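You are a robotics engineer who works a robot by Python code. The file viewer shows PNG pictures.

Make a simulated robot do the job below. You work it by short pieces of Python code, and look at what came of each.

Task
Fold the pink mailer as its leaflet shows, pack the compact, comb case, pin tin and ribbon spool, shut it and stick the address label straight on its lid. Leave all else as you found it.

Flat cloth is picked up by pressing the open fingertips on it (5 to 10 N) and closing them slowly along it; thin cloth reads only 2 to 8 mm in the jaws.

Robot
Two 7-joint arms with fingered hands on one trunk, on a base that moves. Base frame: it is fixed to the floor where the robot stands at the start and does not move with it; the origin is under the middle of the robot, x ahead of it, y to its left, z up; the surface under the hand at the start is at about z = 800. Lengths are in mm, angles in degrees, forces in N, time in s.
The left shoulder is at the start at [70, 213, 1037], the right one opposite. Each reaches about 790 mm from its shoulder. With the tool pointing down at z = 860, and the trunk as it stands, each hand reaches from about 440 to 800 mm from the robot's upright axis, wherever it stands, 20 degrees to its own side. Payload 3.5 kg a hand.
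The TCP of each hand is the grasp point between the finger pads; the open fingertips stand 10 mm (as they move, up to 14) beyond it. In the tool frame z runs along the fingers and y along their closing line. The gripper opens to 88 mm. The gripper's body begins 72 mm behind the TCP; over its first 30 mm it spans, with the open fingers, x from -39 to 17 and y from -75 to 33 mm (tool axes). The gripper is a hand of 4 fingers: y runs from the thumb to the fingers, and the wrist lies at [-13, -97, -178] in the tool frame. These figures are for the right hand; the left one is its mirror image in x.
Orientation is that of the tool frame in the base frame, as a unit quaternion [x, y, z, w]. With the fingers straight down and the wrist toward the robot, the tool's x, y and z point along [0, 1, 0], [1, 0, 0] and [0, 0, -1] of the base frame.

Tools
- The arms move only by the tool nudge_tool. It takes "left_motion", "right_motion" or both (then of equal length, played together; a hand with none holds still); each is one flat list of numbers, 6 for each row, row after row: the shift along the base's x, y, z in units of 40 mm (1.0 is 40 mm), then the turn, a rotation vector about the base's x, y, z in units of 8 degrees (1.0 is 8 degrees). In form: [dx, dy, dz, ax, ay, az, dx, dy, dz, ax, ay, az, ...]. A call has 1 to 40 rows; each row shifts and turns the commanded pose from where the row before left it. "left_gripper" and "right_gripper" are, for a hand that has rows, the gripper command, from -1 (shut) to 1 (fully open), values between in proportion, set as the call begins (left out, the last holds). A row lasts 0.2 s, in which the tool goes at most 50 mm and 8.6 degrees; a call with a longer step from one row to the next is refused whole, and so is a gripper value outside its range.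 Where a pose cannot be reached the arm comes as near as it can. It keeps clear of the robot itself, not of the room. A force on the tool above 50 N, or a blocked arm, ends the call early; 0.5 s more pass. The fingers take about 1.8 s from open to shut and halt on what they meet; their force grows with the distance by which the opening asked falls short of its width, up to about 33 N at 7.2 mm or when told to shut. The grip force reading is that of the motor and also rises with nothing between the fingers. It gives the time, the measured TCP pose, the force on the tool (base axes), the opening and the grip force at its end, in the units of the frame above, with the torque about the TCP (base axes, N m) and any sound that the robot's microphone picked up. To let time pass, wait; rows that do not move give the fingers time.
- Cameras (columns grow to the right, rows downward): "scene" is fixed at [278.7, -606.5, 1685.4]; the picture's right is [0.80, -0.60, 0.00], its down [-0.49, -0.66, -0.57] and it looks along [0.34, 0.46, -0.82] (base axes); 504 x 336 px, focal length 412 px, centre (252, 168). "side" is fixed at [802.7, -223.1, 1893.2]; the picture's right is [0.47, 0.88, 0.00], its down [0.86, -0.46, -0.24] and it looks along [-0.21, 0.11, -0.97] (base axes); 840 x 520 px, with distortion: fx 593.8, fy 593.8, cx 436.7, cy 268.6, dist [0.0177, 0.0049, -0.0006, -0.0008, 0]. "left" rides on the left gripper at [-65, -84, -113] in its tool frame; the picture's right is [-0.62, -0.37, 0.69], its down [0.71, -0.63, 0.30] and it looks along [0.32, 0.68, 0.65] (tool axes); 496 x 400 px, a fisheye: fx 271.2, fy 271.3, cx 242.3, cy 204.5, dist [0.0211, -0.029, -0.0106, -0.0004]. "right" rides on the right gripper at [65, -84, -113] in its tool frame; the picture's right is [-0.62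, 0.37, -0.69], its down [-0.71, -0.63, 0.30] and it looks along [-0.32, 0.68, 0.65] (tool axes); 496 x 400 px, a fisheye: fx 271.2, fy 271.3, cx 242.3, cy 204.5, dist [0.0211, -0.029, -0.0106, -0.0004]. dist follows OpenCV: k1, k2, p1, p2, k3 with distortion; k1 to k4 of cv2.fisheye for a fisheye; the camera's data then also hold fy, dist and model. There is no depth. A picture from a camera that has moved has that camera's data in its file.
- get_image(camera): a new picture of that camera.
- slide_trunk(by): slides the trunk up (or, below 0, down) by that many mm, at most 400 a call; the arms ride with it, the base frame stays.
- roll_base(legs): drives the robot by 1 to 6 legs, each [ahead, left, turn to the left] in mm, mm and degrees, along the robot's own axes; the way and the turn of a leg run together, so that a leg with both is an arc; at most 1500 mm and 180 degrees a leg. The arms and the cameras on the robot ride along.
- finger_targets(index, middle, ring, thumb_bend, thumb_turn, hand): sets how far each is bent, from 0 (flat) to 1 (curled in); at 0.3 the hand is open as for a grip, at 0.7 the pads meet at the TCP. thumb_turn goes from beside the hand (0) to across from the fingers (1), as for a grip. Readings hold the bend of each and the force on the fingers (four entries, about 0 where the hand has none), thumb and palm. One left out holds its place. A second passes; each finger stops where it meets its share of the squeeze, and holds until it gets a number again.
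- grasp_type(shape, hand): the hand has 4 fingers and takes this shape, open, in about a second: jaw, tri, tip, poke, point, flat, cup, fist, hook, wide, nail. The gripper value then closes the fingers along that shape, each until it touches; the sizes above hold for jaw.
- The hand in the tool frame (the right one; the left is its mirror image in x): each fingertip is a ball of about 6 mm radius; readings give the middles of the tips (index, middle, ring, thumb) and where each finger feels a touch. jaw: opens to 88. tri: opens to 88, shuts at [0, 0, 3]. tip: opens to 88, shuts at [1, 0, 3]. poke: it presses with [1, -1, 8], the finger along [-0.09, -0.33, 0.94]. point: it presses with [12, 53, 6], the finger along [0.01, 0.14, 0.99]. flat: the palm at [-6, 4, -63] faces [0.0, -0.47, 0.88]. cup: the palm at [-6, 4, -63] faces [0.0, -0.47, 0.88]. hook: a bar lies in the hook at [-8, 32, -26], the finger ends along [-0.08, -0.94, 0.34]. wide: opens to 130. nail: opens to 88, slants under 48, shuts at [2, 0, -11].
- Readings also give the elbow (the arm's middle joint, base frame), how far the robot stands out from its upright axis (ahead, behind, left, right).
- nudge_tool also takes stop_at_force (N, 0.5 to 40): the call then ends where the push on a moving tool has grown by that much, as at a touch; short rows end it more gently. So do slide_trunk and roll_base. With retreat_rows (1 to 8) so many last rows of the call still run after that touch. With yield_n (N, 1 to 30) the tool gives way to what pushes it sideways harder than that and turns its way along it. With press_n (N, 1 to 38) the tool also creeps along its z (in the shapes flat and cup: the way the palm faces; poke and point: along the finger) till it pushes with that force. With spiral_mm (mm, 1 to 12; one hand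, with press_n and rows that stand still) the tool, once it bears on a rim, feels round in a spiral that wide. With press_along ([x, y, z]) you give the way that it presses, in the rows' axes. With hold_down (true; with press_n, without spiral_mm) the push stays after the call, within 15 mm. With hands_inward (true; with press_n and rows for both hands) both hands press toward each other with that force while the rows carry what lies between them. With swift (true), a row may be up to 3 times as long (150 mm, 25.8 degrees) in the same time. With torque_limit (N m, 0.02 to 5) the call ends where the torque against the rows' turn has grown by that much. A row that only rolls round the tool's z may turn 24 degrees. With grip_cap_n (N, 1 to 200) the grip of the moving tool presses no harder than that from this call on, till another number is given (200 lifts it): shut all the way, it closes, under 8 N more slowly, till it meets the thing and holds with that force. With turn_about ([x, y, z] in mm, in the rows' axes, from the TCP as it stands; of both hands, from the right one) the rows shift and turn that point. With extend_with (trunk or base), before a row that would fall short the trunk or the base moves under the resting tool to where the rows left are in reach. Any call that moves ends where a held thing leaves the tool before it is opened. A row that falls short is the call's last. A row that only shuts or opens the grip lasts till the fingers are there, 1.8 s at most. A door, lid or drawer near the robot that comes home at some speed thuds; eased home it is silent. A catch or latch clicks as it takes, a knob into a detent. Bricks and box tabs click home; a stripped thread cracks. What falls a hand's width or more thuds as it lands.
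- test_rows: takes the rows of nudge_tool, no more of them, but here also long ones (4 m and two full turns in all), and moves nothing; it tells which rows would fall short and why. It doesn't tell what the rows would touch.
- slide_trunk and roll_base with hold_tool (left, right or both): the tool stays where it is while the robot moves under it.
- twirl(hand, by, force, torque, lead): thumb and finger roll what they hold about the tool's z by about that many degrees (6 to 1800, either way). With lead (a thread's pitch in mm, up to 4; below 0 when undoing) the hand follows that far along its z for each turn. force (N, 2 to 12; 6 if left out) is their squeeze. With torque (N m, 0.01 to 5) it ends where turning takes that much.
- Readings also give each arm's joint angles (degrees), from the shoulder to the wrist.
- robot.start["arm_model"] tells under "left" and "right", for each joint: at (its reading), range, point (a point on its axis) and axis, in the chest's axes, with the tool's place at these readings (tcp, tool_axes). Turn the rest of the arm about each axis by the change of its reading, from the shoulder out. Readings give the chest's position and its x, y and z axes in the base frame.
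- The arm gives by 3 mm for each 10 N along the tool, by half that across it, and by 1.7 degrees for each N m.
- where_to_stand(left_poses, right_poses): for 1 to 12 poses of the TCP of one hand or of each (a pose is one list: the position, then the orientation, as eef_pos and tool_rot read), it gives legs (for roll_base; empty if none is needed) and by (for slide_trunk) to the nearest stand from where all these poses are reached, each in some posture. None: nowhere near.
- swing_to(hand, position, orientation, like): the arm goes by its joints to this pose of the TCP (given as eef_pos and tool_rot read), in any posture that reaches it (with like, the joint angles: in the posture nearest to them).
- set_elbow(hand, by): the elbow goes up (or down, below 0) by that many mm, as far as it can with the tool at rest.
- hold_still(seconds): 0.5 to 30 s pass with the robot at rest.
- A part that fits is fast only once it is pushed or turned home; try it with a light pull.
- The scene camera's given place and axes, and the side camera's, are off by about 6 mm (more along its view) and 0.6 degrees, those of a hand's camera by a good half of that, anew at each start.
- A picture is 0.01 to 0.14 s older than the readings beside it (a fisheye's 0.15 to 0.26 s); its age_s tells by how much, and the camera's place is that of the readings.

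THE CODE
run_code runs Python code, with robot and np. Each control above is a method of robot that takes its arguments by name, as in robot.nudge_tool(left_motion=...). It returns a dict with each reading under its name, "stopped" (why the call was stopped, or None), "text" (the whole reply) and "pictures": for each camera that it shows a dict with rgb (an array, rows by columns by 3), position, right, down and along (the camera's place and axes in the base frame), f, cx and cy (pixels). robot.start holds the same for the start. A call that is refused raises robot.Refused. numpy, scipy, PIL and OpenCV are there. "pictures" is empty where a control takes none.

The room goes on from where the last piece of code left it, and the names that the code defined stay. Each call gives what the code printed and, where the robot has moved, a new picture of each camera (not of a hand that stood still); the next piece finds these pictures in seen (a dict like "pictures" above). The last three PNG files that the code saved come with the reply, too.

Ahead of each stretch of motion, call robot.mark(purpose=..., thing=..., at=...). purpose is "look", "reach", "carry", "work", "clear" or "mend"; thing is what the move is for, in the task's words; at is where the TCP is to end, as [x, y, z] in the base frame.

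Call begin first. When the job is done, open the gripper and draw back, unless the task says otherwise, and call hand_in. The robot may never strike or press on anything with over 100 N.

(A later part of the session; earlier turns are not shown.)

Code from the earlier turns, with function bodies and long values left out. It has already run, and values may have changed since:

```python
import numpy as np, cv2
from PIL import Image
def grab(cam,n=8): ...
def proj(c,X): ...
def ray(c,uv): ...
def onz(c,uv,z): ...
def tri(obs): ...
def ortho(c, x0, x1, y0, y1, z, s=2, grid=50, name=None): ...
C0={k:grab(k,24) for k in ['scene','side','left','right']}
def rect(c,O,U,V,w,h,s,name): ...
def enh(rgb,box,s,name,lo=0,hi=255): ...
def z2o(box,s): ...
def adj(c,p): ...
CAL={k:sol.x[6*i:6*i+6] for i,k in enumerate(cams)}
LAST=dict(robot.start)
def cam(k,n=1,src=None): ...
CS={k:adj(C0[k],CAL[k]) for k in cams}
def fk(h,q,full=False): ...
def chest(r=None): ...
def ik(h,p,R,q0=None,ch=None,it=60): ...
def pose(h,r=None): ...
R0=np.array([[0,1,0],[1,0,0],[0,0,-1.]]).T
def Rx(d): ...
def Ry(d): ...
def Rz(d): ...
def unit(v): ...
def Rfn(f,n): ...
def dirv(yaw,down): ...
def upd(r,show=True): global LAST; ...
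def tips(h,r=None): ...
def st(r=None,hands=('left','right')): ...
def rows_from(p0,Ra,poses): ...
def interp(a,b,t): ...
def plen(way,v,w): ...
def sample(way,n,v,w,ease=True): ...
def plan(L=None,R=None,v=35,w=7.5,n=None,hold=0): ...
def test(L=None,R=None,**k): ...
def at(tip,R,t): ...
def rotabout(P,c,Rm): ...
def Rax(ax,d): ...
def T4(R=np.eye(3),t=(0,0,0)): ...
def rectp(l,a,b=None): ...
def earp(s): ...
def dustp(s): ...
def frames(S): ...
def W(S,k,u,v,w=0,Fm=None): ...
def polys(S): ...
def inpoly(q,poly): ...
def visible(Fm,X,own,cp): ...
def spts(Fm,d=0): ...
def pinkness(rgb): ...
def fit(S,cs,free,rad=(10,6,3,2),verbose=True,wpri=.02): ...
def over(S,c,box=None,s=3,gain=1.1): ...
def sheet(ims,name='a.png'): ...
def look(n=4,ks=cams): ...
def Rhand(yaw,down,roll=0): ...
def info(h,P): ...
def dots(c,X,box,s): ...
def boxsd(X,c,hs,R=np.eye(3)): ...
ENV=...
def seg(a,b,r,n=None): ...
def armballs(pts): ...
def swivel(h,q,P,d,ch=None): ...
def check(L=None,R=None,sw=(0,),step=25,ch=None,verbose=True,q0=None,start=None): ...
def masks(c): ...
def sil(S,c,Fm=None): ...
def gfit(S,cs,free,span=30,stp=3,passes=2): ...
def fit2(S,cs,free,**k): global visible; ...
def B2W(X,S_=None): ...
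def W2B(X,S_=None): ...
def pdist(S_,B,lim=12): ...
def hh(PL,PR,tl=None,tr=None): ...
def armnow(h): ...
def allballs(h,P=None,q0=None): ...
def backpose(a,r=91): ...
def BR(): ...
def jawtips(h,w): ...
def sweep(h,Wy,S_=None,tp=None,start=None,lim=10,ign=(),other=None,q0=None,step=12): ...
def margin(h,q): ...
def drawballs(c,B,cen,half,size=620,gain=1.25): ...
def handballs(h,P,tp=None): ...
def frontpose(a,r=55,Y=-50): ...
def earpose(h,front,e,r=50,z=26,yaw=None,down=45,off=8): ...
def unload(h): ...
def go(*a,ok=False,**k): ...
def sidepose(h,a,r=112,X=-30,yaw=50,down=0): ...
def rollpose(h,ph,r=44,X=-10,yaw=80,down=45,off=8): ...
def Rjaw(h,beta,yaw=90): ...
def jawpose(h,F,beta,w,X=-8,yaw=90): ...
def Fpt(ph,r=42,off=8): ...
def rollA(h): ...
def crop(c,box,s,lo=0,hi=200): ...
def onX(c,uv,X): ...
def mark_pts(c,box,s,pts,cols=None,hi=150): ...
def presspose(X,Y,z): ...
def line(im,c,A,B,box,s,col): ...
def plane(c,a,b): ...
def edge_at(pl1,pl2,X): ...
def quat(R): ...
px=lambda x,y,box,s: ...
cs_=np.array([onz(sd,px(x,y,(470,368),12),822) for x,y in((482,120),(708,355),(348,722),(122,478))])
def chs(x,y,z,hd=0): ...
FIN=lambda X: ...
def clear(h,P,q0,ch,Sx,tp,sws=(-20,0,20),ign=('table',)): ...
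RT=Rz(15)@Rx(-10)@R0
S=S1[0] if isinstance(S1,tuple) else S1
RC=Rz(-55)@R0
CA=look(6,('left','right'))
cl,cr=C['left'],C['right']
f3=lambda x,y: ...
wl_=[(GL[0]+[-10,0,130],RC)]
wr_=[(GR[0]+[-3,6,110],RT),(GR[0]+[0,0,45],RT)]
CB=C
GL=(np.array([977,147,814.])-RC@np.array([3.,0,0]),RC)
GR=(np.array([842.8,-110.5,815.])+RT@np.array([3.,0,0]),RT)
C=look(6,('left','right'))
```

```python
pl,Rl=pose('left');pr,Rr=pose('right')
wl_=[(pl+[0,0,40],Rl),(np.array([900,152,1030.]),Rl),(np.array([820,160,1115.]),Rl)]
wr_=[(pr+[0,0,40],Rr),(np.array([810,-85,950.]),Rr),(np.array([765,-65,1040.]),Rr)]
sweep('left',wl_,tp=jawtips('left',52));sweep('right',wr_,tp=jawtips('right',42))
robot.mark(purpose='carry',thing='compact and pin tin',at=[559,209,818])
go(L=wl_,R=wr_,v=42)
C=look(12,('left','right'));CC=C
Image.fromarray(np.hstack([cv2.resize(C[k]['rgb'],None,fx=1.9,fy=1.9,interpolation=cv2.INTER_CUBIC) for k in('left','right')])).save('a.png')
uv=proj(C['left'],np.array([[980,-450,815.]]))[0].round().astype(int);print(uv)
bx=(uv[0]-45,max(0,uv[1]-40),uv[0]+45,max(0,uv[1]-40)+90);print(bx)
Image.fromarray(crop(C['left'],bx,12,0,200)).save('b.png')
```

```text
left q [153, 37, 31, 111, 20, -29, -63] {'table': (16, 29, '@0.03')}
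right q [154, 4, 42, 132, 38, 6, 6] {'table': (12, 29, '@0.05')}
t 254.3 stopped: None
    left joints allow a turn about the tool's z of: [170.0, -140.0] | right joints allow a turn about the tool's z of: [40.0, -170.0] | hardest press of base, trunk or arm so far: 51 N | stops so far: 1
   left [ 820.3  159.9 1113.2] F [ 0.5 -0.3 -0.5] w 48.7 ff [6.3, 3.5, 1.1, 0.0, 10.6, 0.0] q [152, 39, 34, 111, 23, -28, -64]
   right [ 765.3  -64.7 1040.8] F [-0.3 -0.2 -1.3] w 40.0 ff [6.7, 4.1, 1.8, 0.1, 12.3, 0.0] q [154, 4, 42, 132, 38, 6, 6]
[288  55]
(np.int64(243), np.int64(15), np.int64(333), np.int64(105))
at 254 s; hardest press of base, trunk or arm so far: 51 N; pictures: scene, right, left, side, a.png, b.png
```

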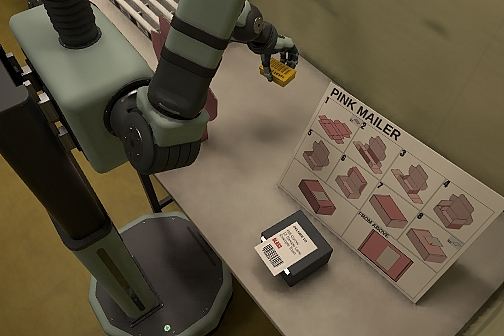

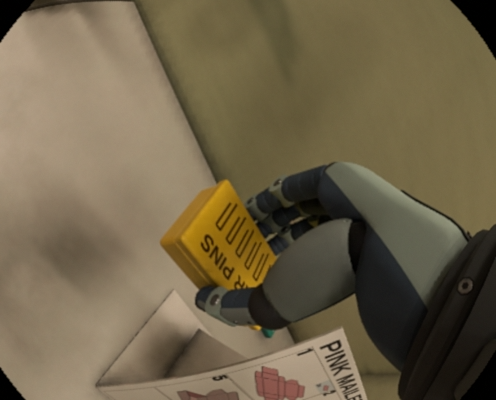

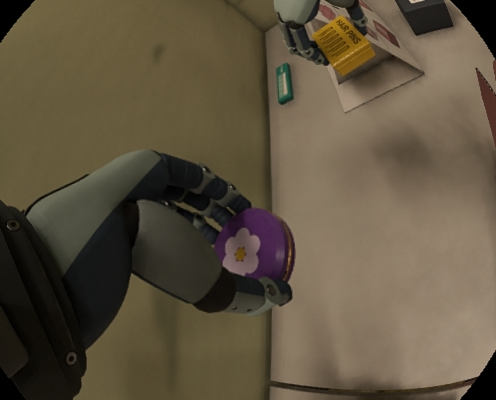

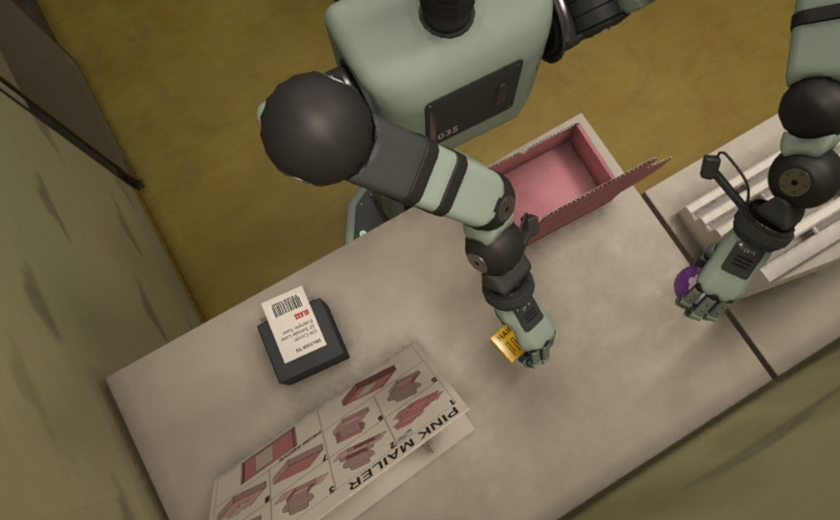

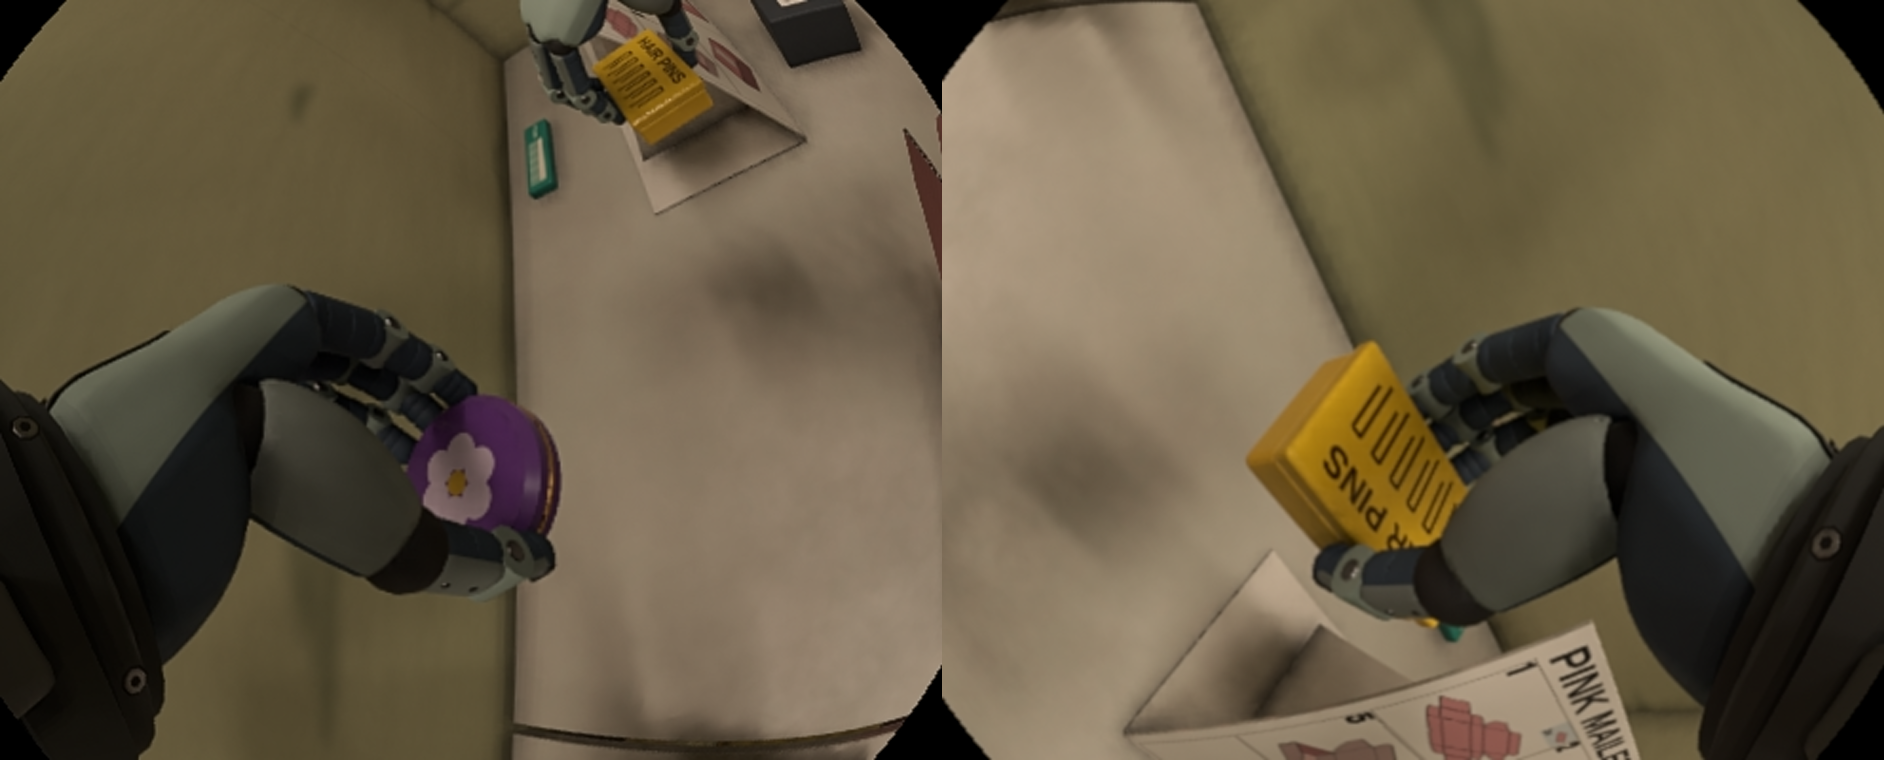

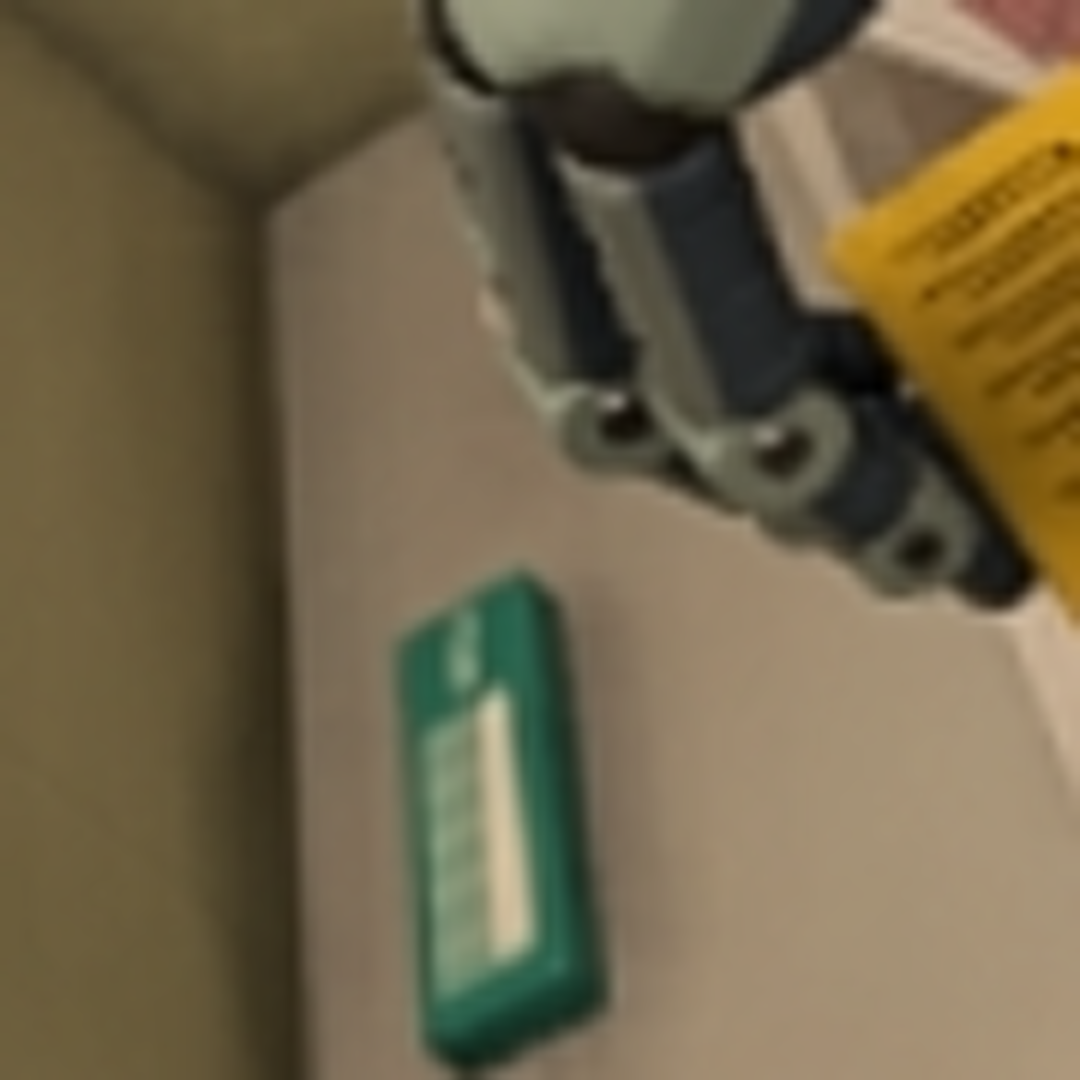

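```python
Image.fromarray(crop(CB['right'],(300,340,380,400),14,0,200)).save('a.png')
c=CB['right']
for u in ((331,398),(349,397),(340,394.5)): print(onz(c,np.array(u,float),825).round(),np.linalg.norm(onz(c,np.array(u,float),825)-c['position']).round())
# places
RPt=BR()@Rx(-10)@R0
PT=(B2W([26,-58,11.6+1.0])+RPt@np.array([3.,0,0]),RPt)
RPc=BR()@Rz(-15)@R0
PC=(B2W([22,62,14+1.0])-RPc@np.array([4.,-1.3,0]),RPc)
tpR=jawtips('right',56);tpL=jawtips('left',66)
for h,P,tp in(('right',PT,tpR),('left',PC,tpL)):
    best={}
    for dz in range(0,260,10):
        for k,v in pdist(S,handballs(h,(P[0]+[0,0,dz],P[1]),tp),14).items():
            if v[0]<best.get(k,(99,))[0]: best[k]=v+(dz,)
    print(h,P[0].round(),best)
for b in ((100,60),(60,80),(140,40)):
    ch=chs(*b,1187)
    print(b,[ (ik(h,*P,ch=ch)[0].round().tolist(),round(ik(h,*P,ch=ch)[1])) for h,P in(('left',PC),('right',PT))])
B0=np.r_[allballs('left'),allballs('right'),[np.r_[pose('left')[0],32]],[np.r_[pose('right')[0],45]]];best={}
for t in np.linspace(0,1,40):
    B=B0.copy();B[:,:3]+=t*np.array([-265,50,0])
    d={k:(f(B[:,:3])-B[:,3]).min() for k,f in ENV.items()};d.update({k:v[0] for k,v in pdist(S,B,80).items()})
    for k,v in d.items():
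        if v<best.get(k,(80,))[0]: best[k]=(round(v),round(t,2))
print(best)
```

```text
[ 931. -433.  825.] 449.0
[ 986. -533.  825.] 559.0
[ 959. -471.  825.] 494.0
right [563.  92. 816.] {'floor': (2, 29, [59, -51, 8], 0), 'B': (-1, 33, [44, -58, 7], 0), 'lid': (1, 33, [-3, -58, 8], 20), 'tuck': (13, 33, [-7, -58, 19], 160)}
left [560. 205. 819.] {'floor': (6, 29, [58, 43, 12], 0), 'B': (1, 42, [49, 72, 8], 0), 'lid': (2, 42, [1, 72, 10], 20), 'tuck': (13, 42, [-2, 72, 21], 160)}
(100, 60) [([107.0, 28.0, 30.0, 117.0, 16.0, 38.0, -36.0], 0), ([100.0, -21.0, 45.0, 88.0, 63.0, 21.0, 19.0], 0)]
(60, 80) [([106.0, 23.0, 33.0, 108.0, 19.0, 32.0, -33.0], 0), ([104.0, -21.0, 36.0, 85.0, 52.0, 15.0, 15.0], 0)]
(140, 40) [([107.0, 35.0, 27.0, 125.0, 13.0, 44.0, -43.0], 0), ([94.0, -21.0, 55.0, 89.0, 76.0, 27.0, 22.0], 0)]
{'tuck': (5, np.float64(0.69)), 'dR': (14, np.float64(0.54)), 'lid': (38, np.float64(0.54))}
at 254 s; hardest press of base, trunk or arm so far: 51 N; pictures: a.png
```

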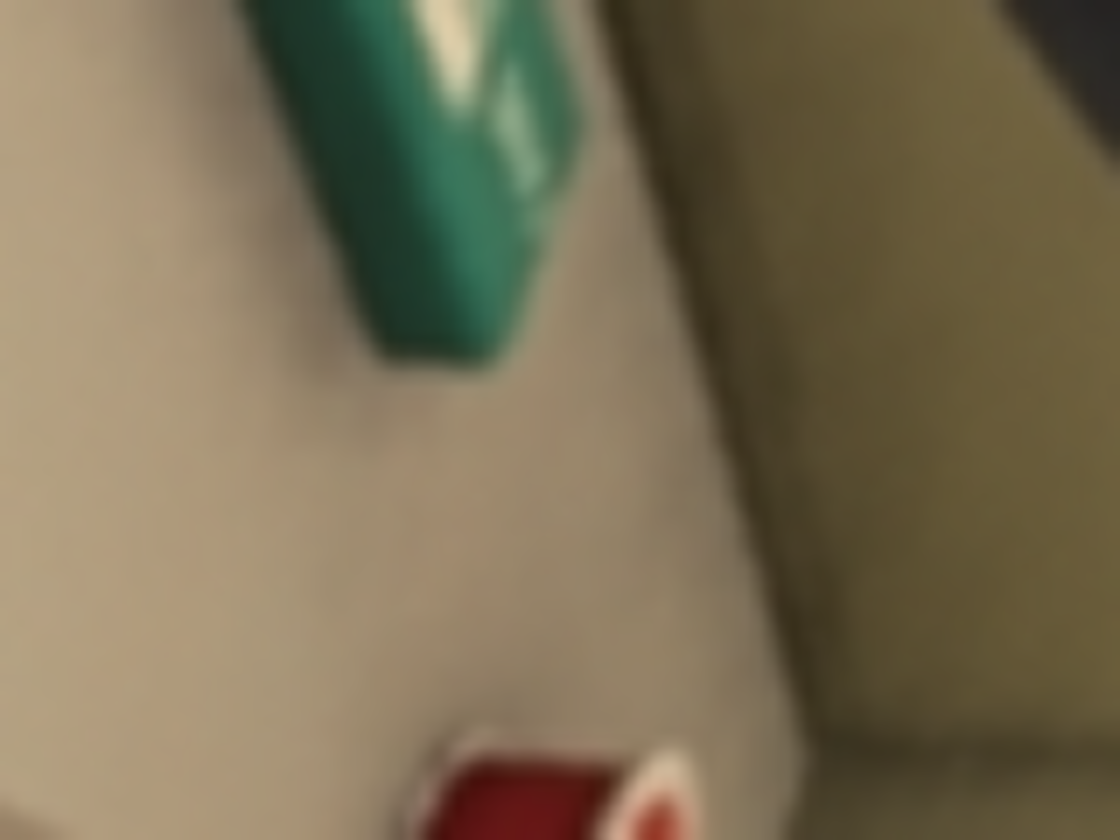

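```python
robot.mark(purpose='carry',thing='pin tin',at=[561,90,816])
r=upd(robot.roll_base(legs=[[-277,85,0]]));print(LAST['robot x, y, heading'])
if r['stopped']: raise RuntimeError
C=look(3)
S1=fit2(S,[C['side'],C['scene']],['x','y','yaw','F','B','lid']);S=S1[0] if isinstance(S1,tuple) else S1
RPt=BR()@Rx(-10)@R0
PT=(B2W([23.5,-58,11.6+1.0])+RPt@np.array([3.,0,0]),RPt)
RPc=BR()@Rz(-15)@R0
PC=(B2W([20,63,14+1.0])-RPc@np.array([4.,-1.3,0]),RPc)
wr_=[(PT[0]+[-12,-10,150],RPt),(PT[0]+[-4,0,80],RPt),(PT[0]+[0,0,30],RPt)]
wl_=[(PC[0]+[-15,40,190],RPc)]
sweep('right',wr_+[PT],tp=jawtips('right',42),other=allballs('left',wl_[0]));sweep('left',wl_,tp=jawtips('left',52))
go(L=wl_,R=wr_,v=40)
C=look(4)
pts=[B2W([X,Y,0]) for X in(0,47) for Y in(-95.5,-20.5)]+[B2W([73,-106.6,0]),B2W([73,106.6,0]),B2W([-73,106.6,68]),B2W([73,106.6,68])]
Image.fromarray(np.hstack([over(S,C['right'],s=900),over(S,C['left'],s=900)])).save('a.png')
```

```text
t 256.9 stopped: None
    hardest press of base, trunk or arm so far: 51 N | stops so far: 1
   left [ 544.1  247.3 1112.5] F [-0.2  0.6 -0.8] w 48.8 ff [6.7, 3.0, 2.0, 0.1, 11.0, 0.0] q [152, 39, 34, 111, 23, -28, -64]
   right [ 489.8   22.2 1041.8] F [-0.4 -0.4 -0.9] w 40.0 ff [6.6, 4.2, 1.8, 0.0, 12.3, 0.0] q [154, 4, 42, 132, 38, 6, 6]
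[61.1, 97.8, -0.1]
{'x': 536.9, 'y': 148.2, 'yaw': -0.2, 'F': 89.6, 'B': 85.5, 'lid': -0.1} n [476, 503] med 0.37
right q [107, -21, 33, 90, 48, 16, 19] {'other': (15, 85, 20, '@0.71'), 'lid': (7, 33, [8, -59, 15], '@0.88'), 'B': (5, 33, [53, -59, 13], '@0.96'), 'table': (4, 29, '@1.00'), 'floor': (2, 29, [50, -51, 8], '@1.00')}
left q [142, 30, 34, 125, 33, 11, -22] {}
t 259.4 stopped: None
    left joints allow a turn about the tool's z of: [190.0, -20.0] | right joints allow a turn about the tool's z of: [30.0, -160.0] | hardest press of base, trunk or arm so far: 51 N | stops so far: 1
   left [ 543.6  245.8 1008.6] F [ 0.  -0.9 -0.1] w 48.7 ff [6.7, 3.3, 1.9, 0.0, 11.1, 0.0] q [142, 30, 34, 126, 33, 12, -21]
   right [561.7  91.1 846.6] F [ 0.1  0.5 -0.5] w 40.2 ff [6.5, 4.4, 1.9, 0.0, 12.1, 0.0] q [107, -14, 43, 93, 57, 20, 14]
at 259 s; hardest press of base, trunk or arm so far: 51 N; pictures: scene, right, left, side, a.png
```

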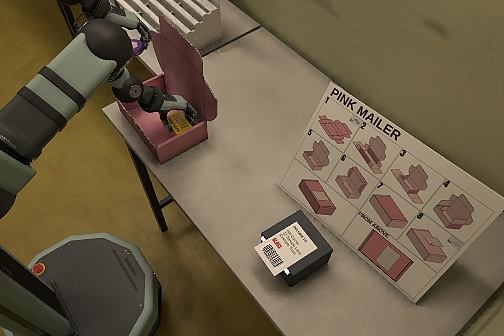

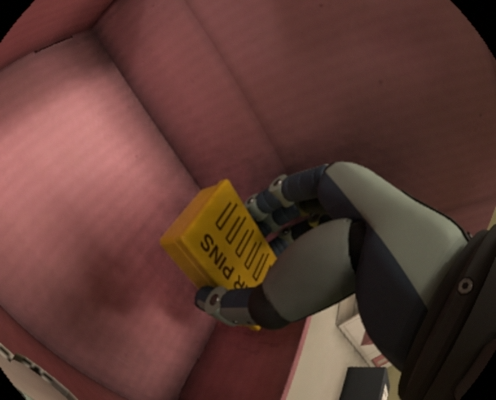

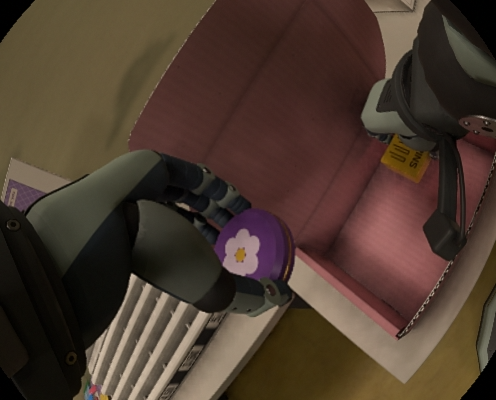

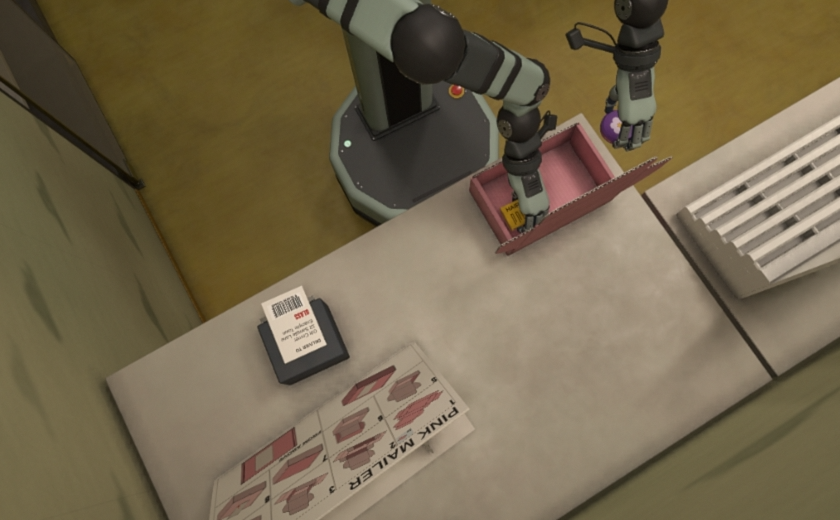

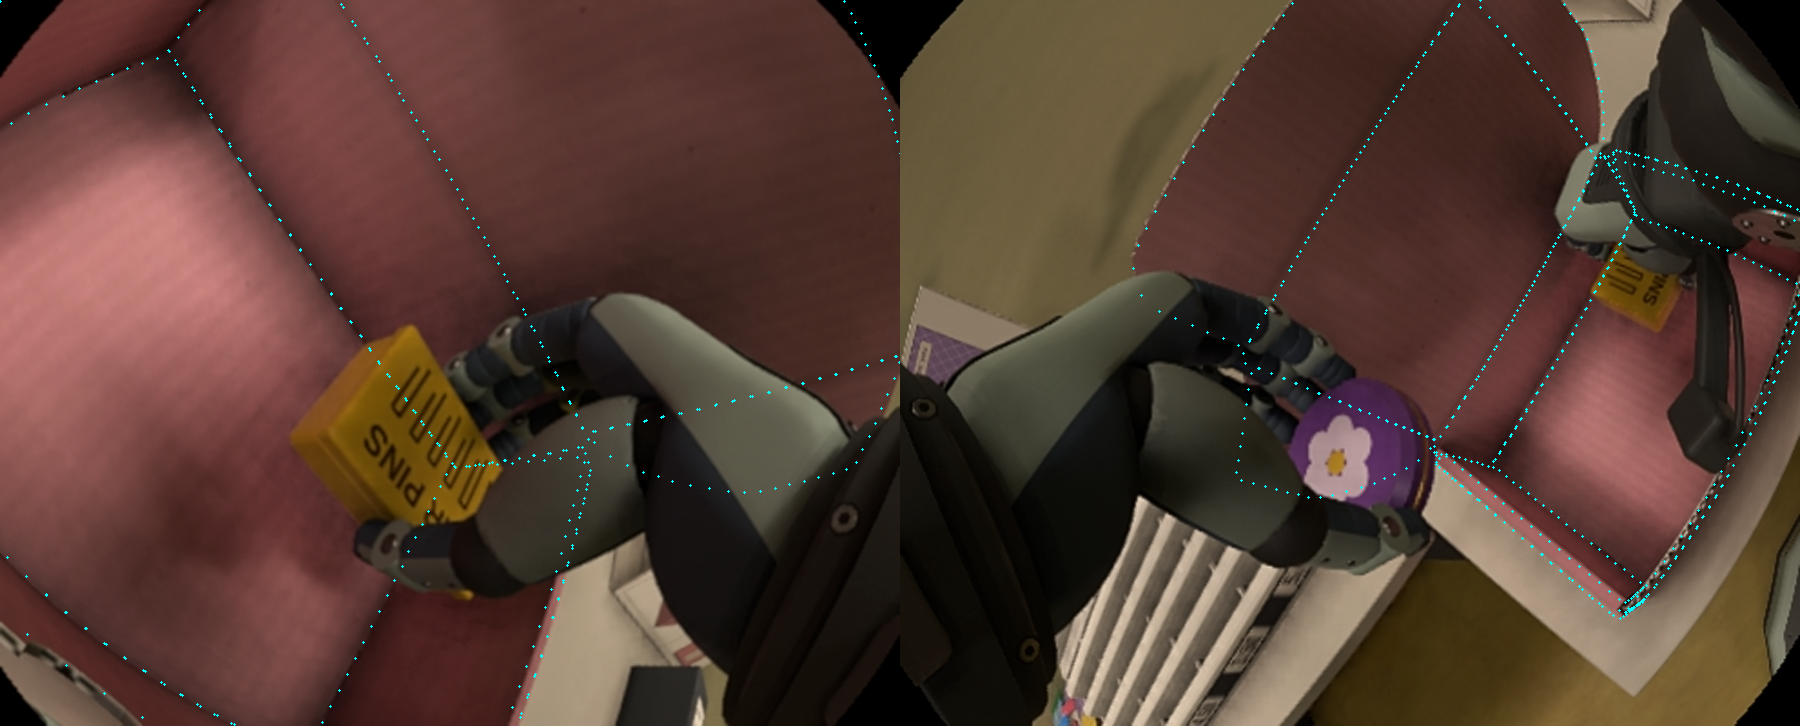

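```python
go(R=[(PT[0]+[0,0,10],RPt),(PT[0]+[0,0,-3],RPt)],n=4,stop_at_force=3)
cl=CC['left'];f19=lambda x,y:np.array([(x+.5)/1.9-.5,(y+.5)/1.9-.5])
print('plate',[onz(cl,f19(*u),804).round() for u in((657,213),(805,141),(644,159))])
cr=CC['right']
print('plate r',[onz(cr,f19(u[0]-942,u[1]),804).round() for u in((1272,550),(1126,733),(1322,627))])
print('top corner',tri([(cr,f19(1592-942,624)),(C['side'],np.array([469,409.5]))]))
def wts(L_=None,R_=None):
    kw={}
    if L_: kw['left_poses']=[list(map(float,p))+quat(R) for p,R in L_]
    if R_: kw['right_poses']=[list(map(float,p))+quat(R) for p,R in R_]
    r=robot.where_to_stand(**kw);print(r['text'].replace('\n',' '))
wts([((1000,-349,814),R0)],[((975,-515,818),Rz(90)@R0)])
wts([((1200,-349,814),R0)],None);wts(None,[((1200,-549,814),R0)]);wts([((1100,-600,814),R0)],None)
Image.fromarray(np.hstack([cv2.resize(CA[k]['rgb'],None,fx=1.9,fy=1.9,interpolation=cv2.INTER_CUBIC) for k in('left','right')])).save('a.png')
Image.fromarray(crop(C0['right'],(60,200,360,400),5,0,140)).save('b.png')
```

```text
t 261.4 stopped: stopped in row 4 (right hand): the force on the tool changed by as much as was asked; the commanded pose now lies on the row's line, as far along as the tool got
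    right joints allow a turn about the tool's z of: [30.0, -150.0] | hardest press of base, trunk or arm so far: 51 N | stops so far: 1 | stopped in row 4 (right hand): the force on the tool changed by as much as was asked; the commanded pose now lies on the row's line, as far along as the tool got
   left [ 543.3  246.8 1008.1] F [-0.3 -0.8 -1.3] w 48.6 ff [7.4, 3.2, 1.6, 0.1, 11.2, 0.0] q [143, 30, 34, 126, 33, 12, -21]
   right [559.3  93.9 816.2] F [0.2 1.3 0.2] w 40.0 ff [7.4, 4.1, 1.9, 0.0, 12.9, 0.0] q [101, -13, 44, 89, 58, 23, 11]
plate [array([ 857., -178.,  804.]), array([ 674., -199.,  804.]), array([ 859., -263.,  804.])]
plate r [array([ 859., -176.,  804.]), array([ 672., -201.,  804.]), array([ 859., -264.,  804.])]
top corner (array([ 818.9, -183.4, 1065.5]), [array([ 0. , -0.3]), array([-0.2, -0.1])])
legs: [[375.0, -450.0, 0.0], [0.0, 0.0, -15.0]] by: -100.0
legs: [[300.0, -450.0, 0.0], [0.0, 0.0, -60.0]] by: -100.0
legs: [[375.0, -450.0, 0.0], [0.0, 0.0, 15.0]] by: -100.0
legs: [[300.0, -450.0, 0.0], [0.0, 0.0, -60.0]] by: -100.0
at 261 s; hardest press of base, trunk or arm so far: 51 N; pictures: scene, right, side, a.png, b.png
```

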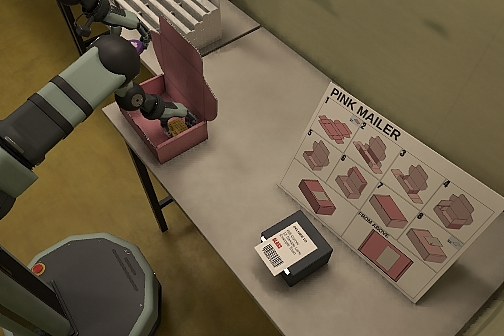

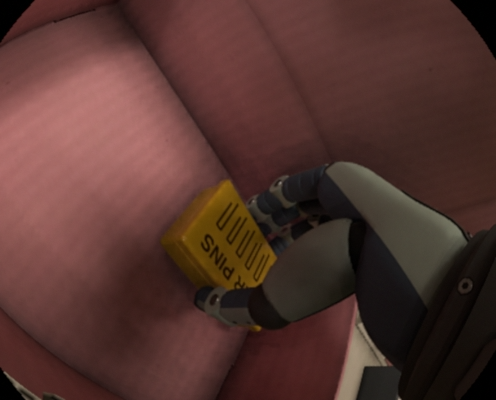

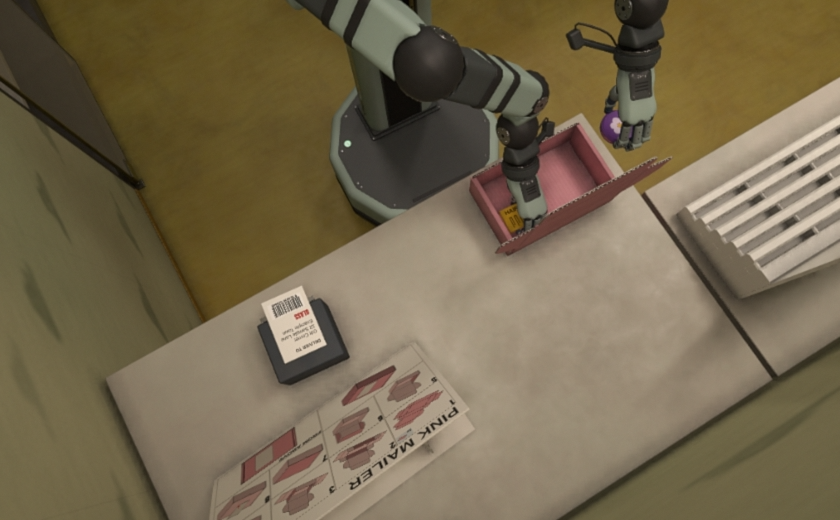

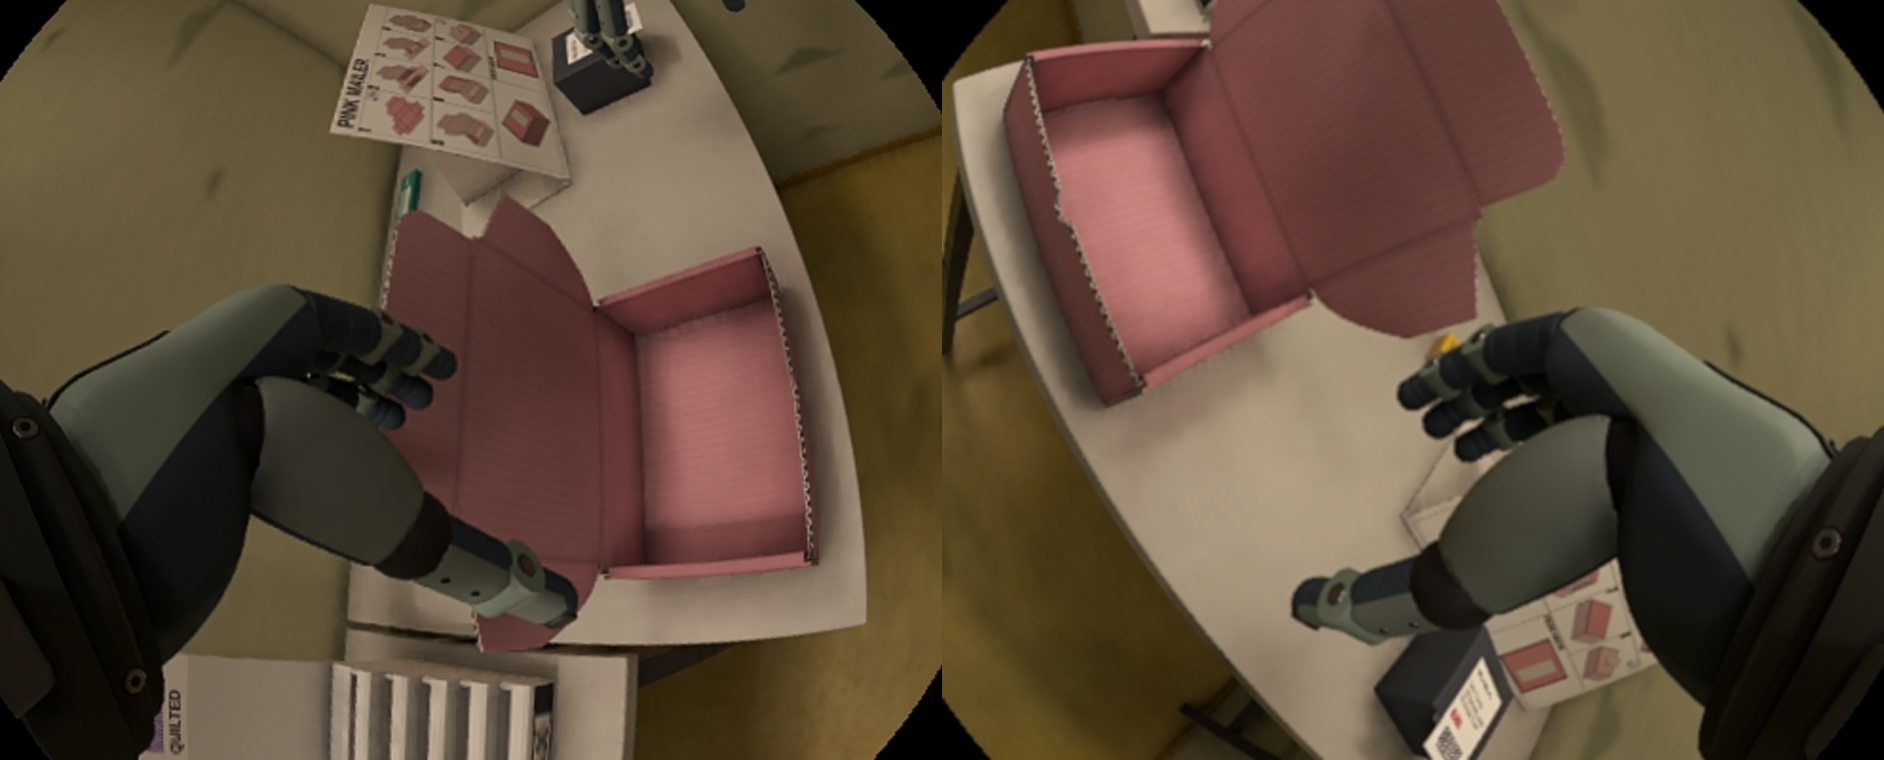

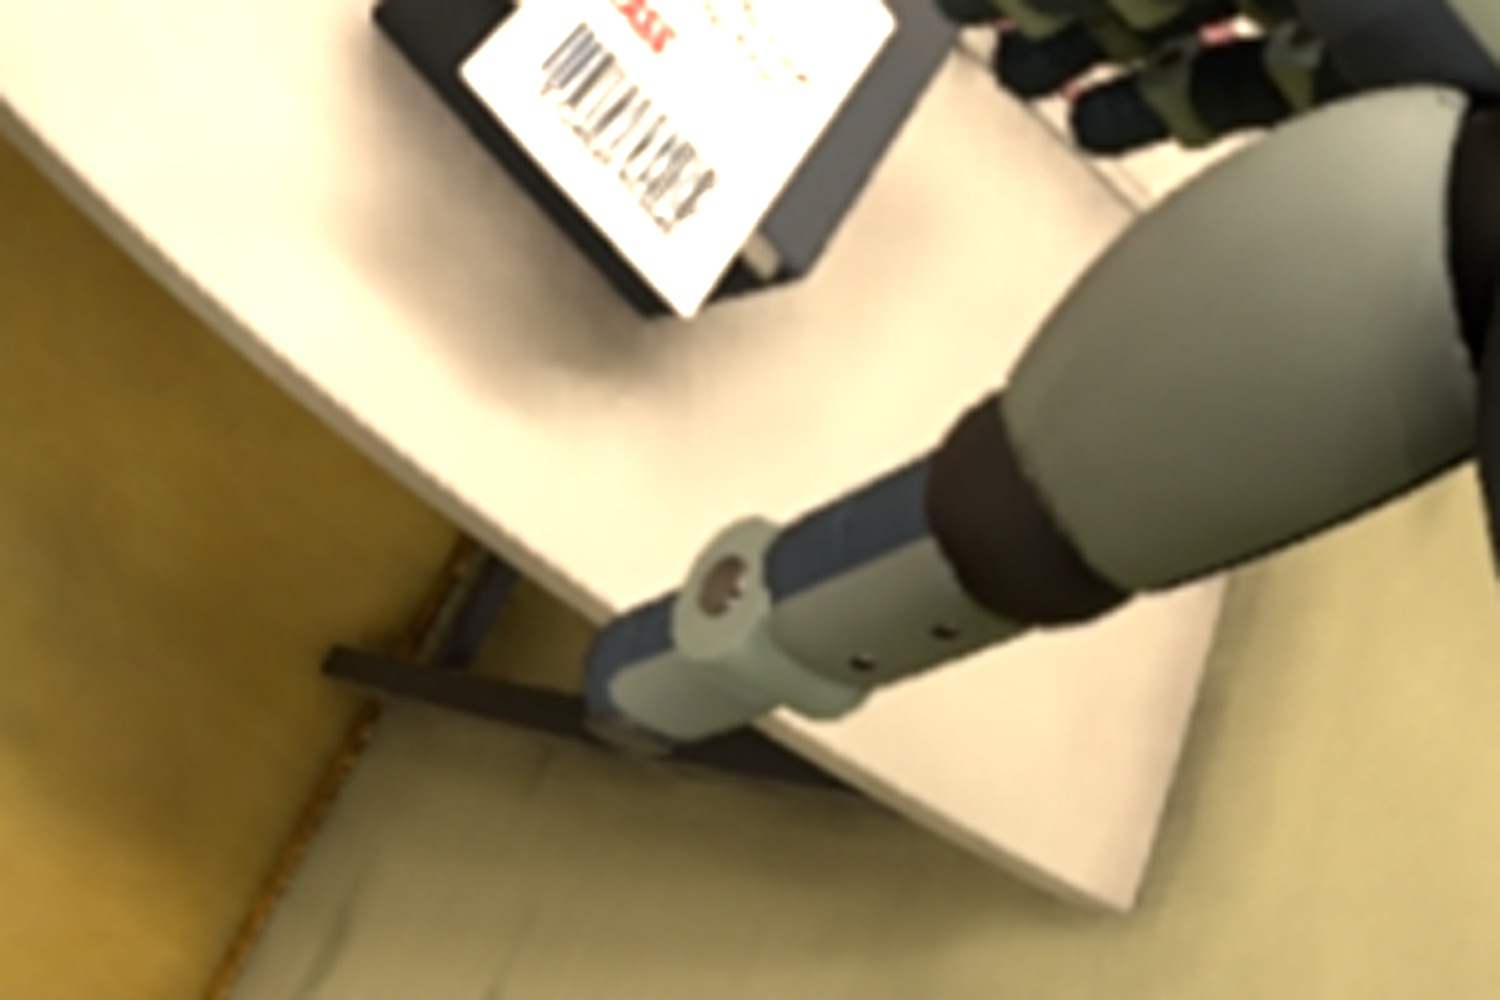

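```python
c=adj(C0['right'],CAL['right']) if 'left' not in CS else CS['right']
foot=onz(c,np.array([126,332.]),0);print('leg foot',foot.round())
def vertz(c,uv,xy):
    d=ray(c,np.array(uv,float));t=((xy-c['position'][:2])@d[:2])/(d[:2]@d[:2]);return c['position']+t*d
print('stretcher',vertz(c,(150,332),foot[:2]).round())
print('wall base',[onz(c,np.array(u,float),0).round() for u in((105,397),(130,352))],[onz(C['side'],np.array(u,float),0).round() for u in((150,215),(200,318))])
ENV['fin']=lambda X:np.minimum(boxsd(X,(835,-266,900),(25,3,100),Rz(6.5)),boxsd(X,(863,-512,900),(25,3,100),Rz(6.5)))
ENV['wallR']=lambda X:boxsd(X,(500,-830,1200),(1500,90,1200),Rz(2.28))
def armclear(h,P,q0,ch,tp,sws=(-15,0,15)):
    q,e,ea,pts=ik(h,*P,q0=q0,ch=ch)
    if e+3*ea>2: return None
    # highest elbow nearby
    best=None;out=[]
    for s in sws:
        qq=q if s==0 else swivel(h,q,P,s,ch);pp=ik(h,*P,q0=qq,ch=ch,it=3)[3]
        B=np.r_[handballs(h,P,tp),armballs(pp)]
        d={k:(ENV[k](B[:,:3])-B[:,3]).min() for k in('leaflet','fin','wall','wallR')};k=min(d,key=d.get);out.append((k[:5],round(d[k])))
    return q.round().astype(int).tolist(),out,pts[3].round().tolist()
COMB=np.array([1000,-349,814.]);SPL=np.array([975,-515,820.])
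q0=np.array([115,5,15,100,15,25,-15.])
for bx,by,hd in ((440,-360,0),(470,-360,0),(440,-330,-15),(440,-300,-30),(440,-300,15),(440,-250,30),(440,-380,-30)):
    ch=chs(bx,by,1270,hd);print((bx,by,hd))
    for nm,h,P,tp in (('combL p6','left',(COMB,Rz(2.7)@Ry(6)@R0),jawtips('left',56)),('combR p6','right',(COMB,Rz(2.7)@Ry(6)@R0),jawtips('right',56)),
                      ('spR 70','right',(SPL,Rz(70)@R0),jawtips('right',70)),('spR 90','right',(SPL,Rz(90)@R0),jawtips('right',70)),('spR -70','right',(SPL,Rz(-70)@R0),jawtips('right',70)),('spL -80','left',(SPL,Rz(-80)@R0),jawtips('left',70))):
        a=armclear(h,P,q0,ch,tp)
        if a and max(o[1] for o in a[1])>5: print('   ',nm,a)
print((Ry(6)@R0).round(2))
```

```text
leg foot [ 500. -678.    0.]
stretcher [ 520. -670.  238.]
wall base [array([ 197., -748.,    0.]), array([ 437., -740.,    0.])] [array([-219., -759.,    0.]), array([ 180., -750.,    0.])]
(440, -360, 0)
    spR 70 ([89, 11, 1, 63, -38, -15, -67], [('leafl', 7), ('leafl', 6), ('leafl', 5)], [800.0, -627.0, 1236.0])
    spR 90 ([81, 11, 3, 44, -45, -36, -74], [('leafl', 8), ('leafl', 9), ('leafl', 9)], [792.0, -629.0, 1196.0])
(470, -360, 0)
    combL p6 ([90, -13, 28, 71, 33, 14, 6], [('leafl', 3), ('leafl', 8), ('leafl', 13)], [825.0, -227.0, 1246.0])
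    combR p6 ([90, -15, 28, 69, 31, 13, 2], [('leafl', -1), ('leafl', 3), ('leafl', 6)], [822.0, -483.0, 1243.0])
    spR 70 ([92, 11, -1, 73, -38, -9, -71], [('leafl', 16), ('leafl', 15), ('leafl', 14)], [831.0, -628.0, 1253.0])
    spR 90 ([87, 10, -2, 59, -44, -27, -79], [('wallR', 12), ('wallR', 15), ('wallR', 20)], [829.0, -626.0, 1227.0])
    spR -70 ([84, -8, 36, 63, 70, 3, 58], [('leafl', 2), ('leafl', 7), ('leafl', 10)], [826.0, -513.0, 1216.0])
(440, -330, -15)
    combL p6 ([92, -1, 25, 77, 33, 16, 13], [('leafl', 6), ('leafl', 11), ('leafl', 16)], [844.0, -235.0, 1256.0])
    spL -80 ([82, -10, 13, 46, -18, -15, -51], [('leafl', 23), ('leafl', 23), ('leafl', 23)], [821.0, -272.0, 1203.0])
(440, -300, -30)
    combL p6 ([95, 12, 22, 88, 34, 22, 22], [('leafl', 12), ('wall', 17), ('wall', 17)], [886.0, -253.0, 1271.0])
    spL -80 ([89, 2, 9, 64, -20, -2, -49], [('fin', 48), ('fin', 48), ('fin', 48)], [866.0, -292.0, 1240.0])
(440, -300, 15)
    combR p6 ([96, 8, 18, 86, 21, 22, 3], [('leafl', 14), ('leafl', 16), ('wall', 17)], [856.0, -444.0, 1274.0])
    spR 70 ([92, 33, -11, 73, -49, -11, -75], [('leafl', 11), ('leafl', 9), ('leafl', 7)], [843.0, -584.0, 1249.0])
    spR 90 ([86, 33, -9, 59, -54, -28, -81], [('wallR', 13), ('wallR', 16), ('leafl', 17)], [840.0, -583.0, 1224.0])
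    spR -70 ([90, 17, 28, 81, 61, 9, 64], [('leafl', 16), ('leafl', 21), ('leafl', 24)], [859.0, -486.0, 1247.0])
(440, -250, 30)
    combR p6 ([101, 30, 3, 102, 7, 33, -2], [('wall', 17), ('wall', 17), ('wall', 17)], [903.0, -399.0, 1293.0])
    spR 70 ([90, 57, -18, 72, -58, -15, -81], [('leafl', 8), ('leafl', 4), ('leafl', 0)], [865.0, -545.0, 1243.0])
    spR 90 ([82, 58, -11, 59, -61, -31, -87], [('wallR', 15), ('leafl', 17), ('leafl', 14)], [862.0, -544.0, 1222.0])
    spR -70 ([97, 41, 12, 96, 50, 17, 66], [('leafl', 33), ('fin', 35), ('fin', 35)], [900.0, -448.0, 1270.0])
(440, -380, -30)
    combL p6 ([99, 21, 14, 98, 24, 29, 15], [('wall', 17), ('wall', 17), ('wall', 17)], [899.0, -282.0, 1285.0])
    spL -80 ([94, 10, 3, 77, -28, 3, -57], [('fin', 48), ('fin', 48), ('fin', 48)], [885.0, -333.0, 1261.0])
[[ 0.   1.  -0.1]
 [ 1.   0.   0. ]
 [ 0.  -0.1 -1. ]]
at 261 s; hardest press of base, trunk or arm so far: 51 N; pictures: none, as the robot has not moved
```

```python
pr,Rr=pose('right');pl,Rl=pose('left')
RCB=Rz(2.7)@Ry(6)@R0
PRt=(np.array([61+440,98-300,1030.]),Rz(-25)@RCB)
wr_=[(pr+[-1,0,35],Rr),(pr+[-12,-8,95],Rr),(pr+[-35,-110,150],interp((pr,Rr),PRt,.4)[1]),PRt]
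wl_=[(pl+[0,-2,-3],Rl),(PC[0]+[-10,12,120],RPc),(PC[0]+[-3,0,70],RPc),(PC[0]+[0,0,22],RPc)]
n=13
rwR=sample([pose('right')]+wr_,n,40,7.5);rwL=[pose('left')]*4+sample([pose('left')]+wl_,n-4,40,7.5)
qL=qR=None;mn=[]
for a,b in zip(rwL,rwR):
    A=allballs('left',a);B=allballs('right',b);mn.append(round((np.linalg.norm(A[:,None,:3]-B[None,:,:3],axis=-1)-A[:,None,3]-B[None,:,3]).min()))
print(mn);sweep('right',wr_,tp=jawtips('right',51));sweep('left',wl_,tp=jawtips('left',52))
robot.mark(purpose='clear',thing='pin tin',at=PRt[0].round().tolist())
r=upd(robot.nudge_tool(right_motion=[0.]*6,right_gripper=52/44-1))
robot.mark(purpose='carry',thing='compact',at=PC[0].round().tolist())
r=upd(robot.nudge_tool(right_motion=rows_from(pr,Rr,rwR),left_motion=rows_from(pl,Rl,rwL)))
C=look(4)
Image.fromarray(np.hstack([over(S,C['left'],s=900),cv2.resize(over(S,C['side'],s=900),(900,726))])).save('a.png')
```

```text
[23, 15, 22, 49, 70, 71, 91, 121, 158, 197, 241, 287, 310]
right q [146, 54, 41, 128, 70, 7, -4] {'B': (5, 33, [55, -58, 12], '@0.03'), 'lid': (6, 33, [-1, -58, 14], '@0.06'), 'table': (15, 29, '@0.03')}
left q [111, 17, 32, 111, 21, 31, -24] {'lid': (6, 42, [2, 73, 14], '@1.00'), 'B': (6, 42, [69, 73, 14], '@1.00')}
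t 262.8 stopped: None
    right joints allow a turn about the tool's z of: [30.0, -150.0] | hardest press of base, trunk or arm so far: 51 N | stops so far: 1
   left [ 543.2  246.7 1008.2] F [-0.4 -1.  -0.3] w 48.6 ff [6.6, 3.8, 2.0, 0.1, 11.4, 0.1] q [143, 30, 34, 126, 33, 12, -21]
   right [559.2  93.7 815.9] F [-0.4  0.4  1.1] w 51.3 ff [0.0, 0.5, 0.0, 0.0, 0.0, 0.0] q [101, -13, 44, 89, 58, 23, 11]
t 266.6 stopped: None
    left joints allow a turn about the tool's z of: [220.0, -120.0] | right joints allow a turn about the tool's z of: [200.0, -240.0] | hardest press of base, trunk or arm so far: 51 N | stops so far: 1
   left [558.7 205.  842.9] F [-1.   0.9  0.5] w 48.7 ff [6.4, 3.6, 1.5, 0.0, 10.8, 0.1] q [112, 17, 31, 112, 21, 31, -24]
   right [ 502.1 -202.  1030.1] F [-0.7  0.6  0.4] w 51.8 ff [0.1, 0.0, 0.0, 0.0, 0.0, 0.1] q [147, 54, 42, 128, 71, 7, -3]
at 267 s; hardest press of base, trunk or arm so far: 51 N; pictures: scene, right, left, side, a.png
```

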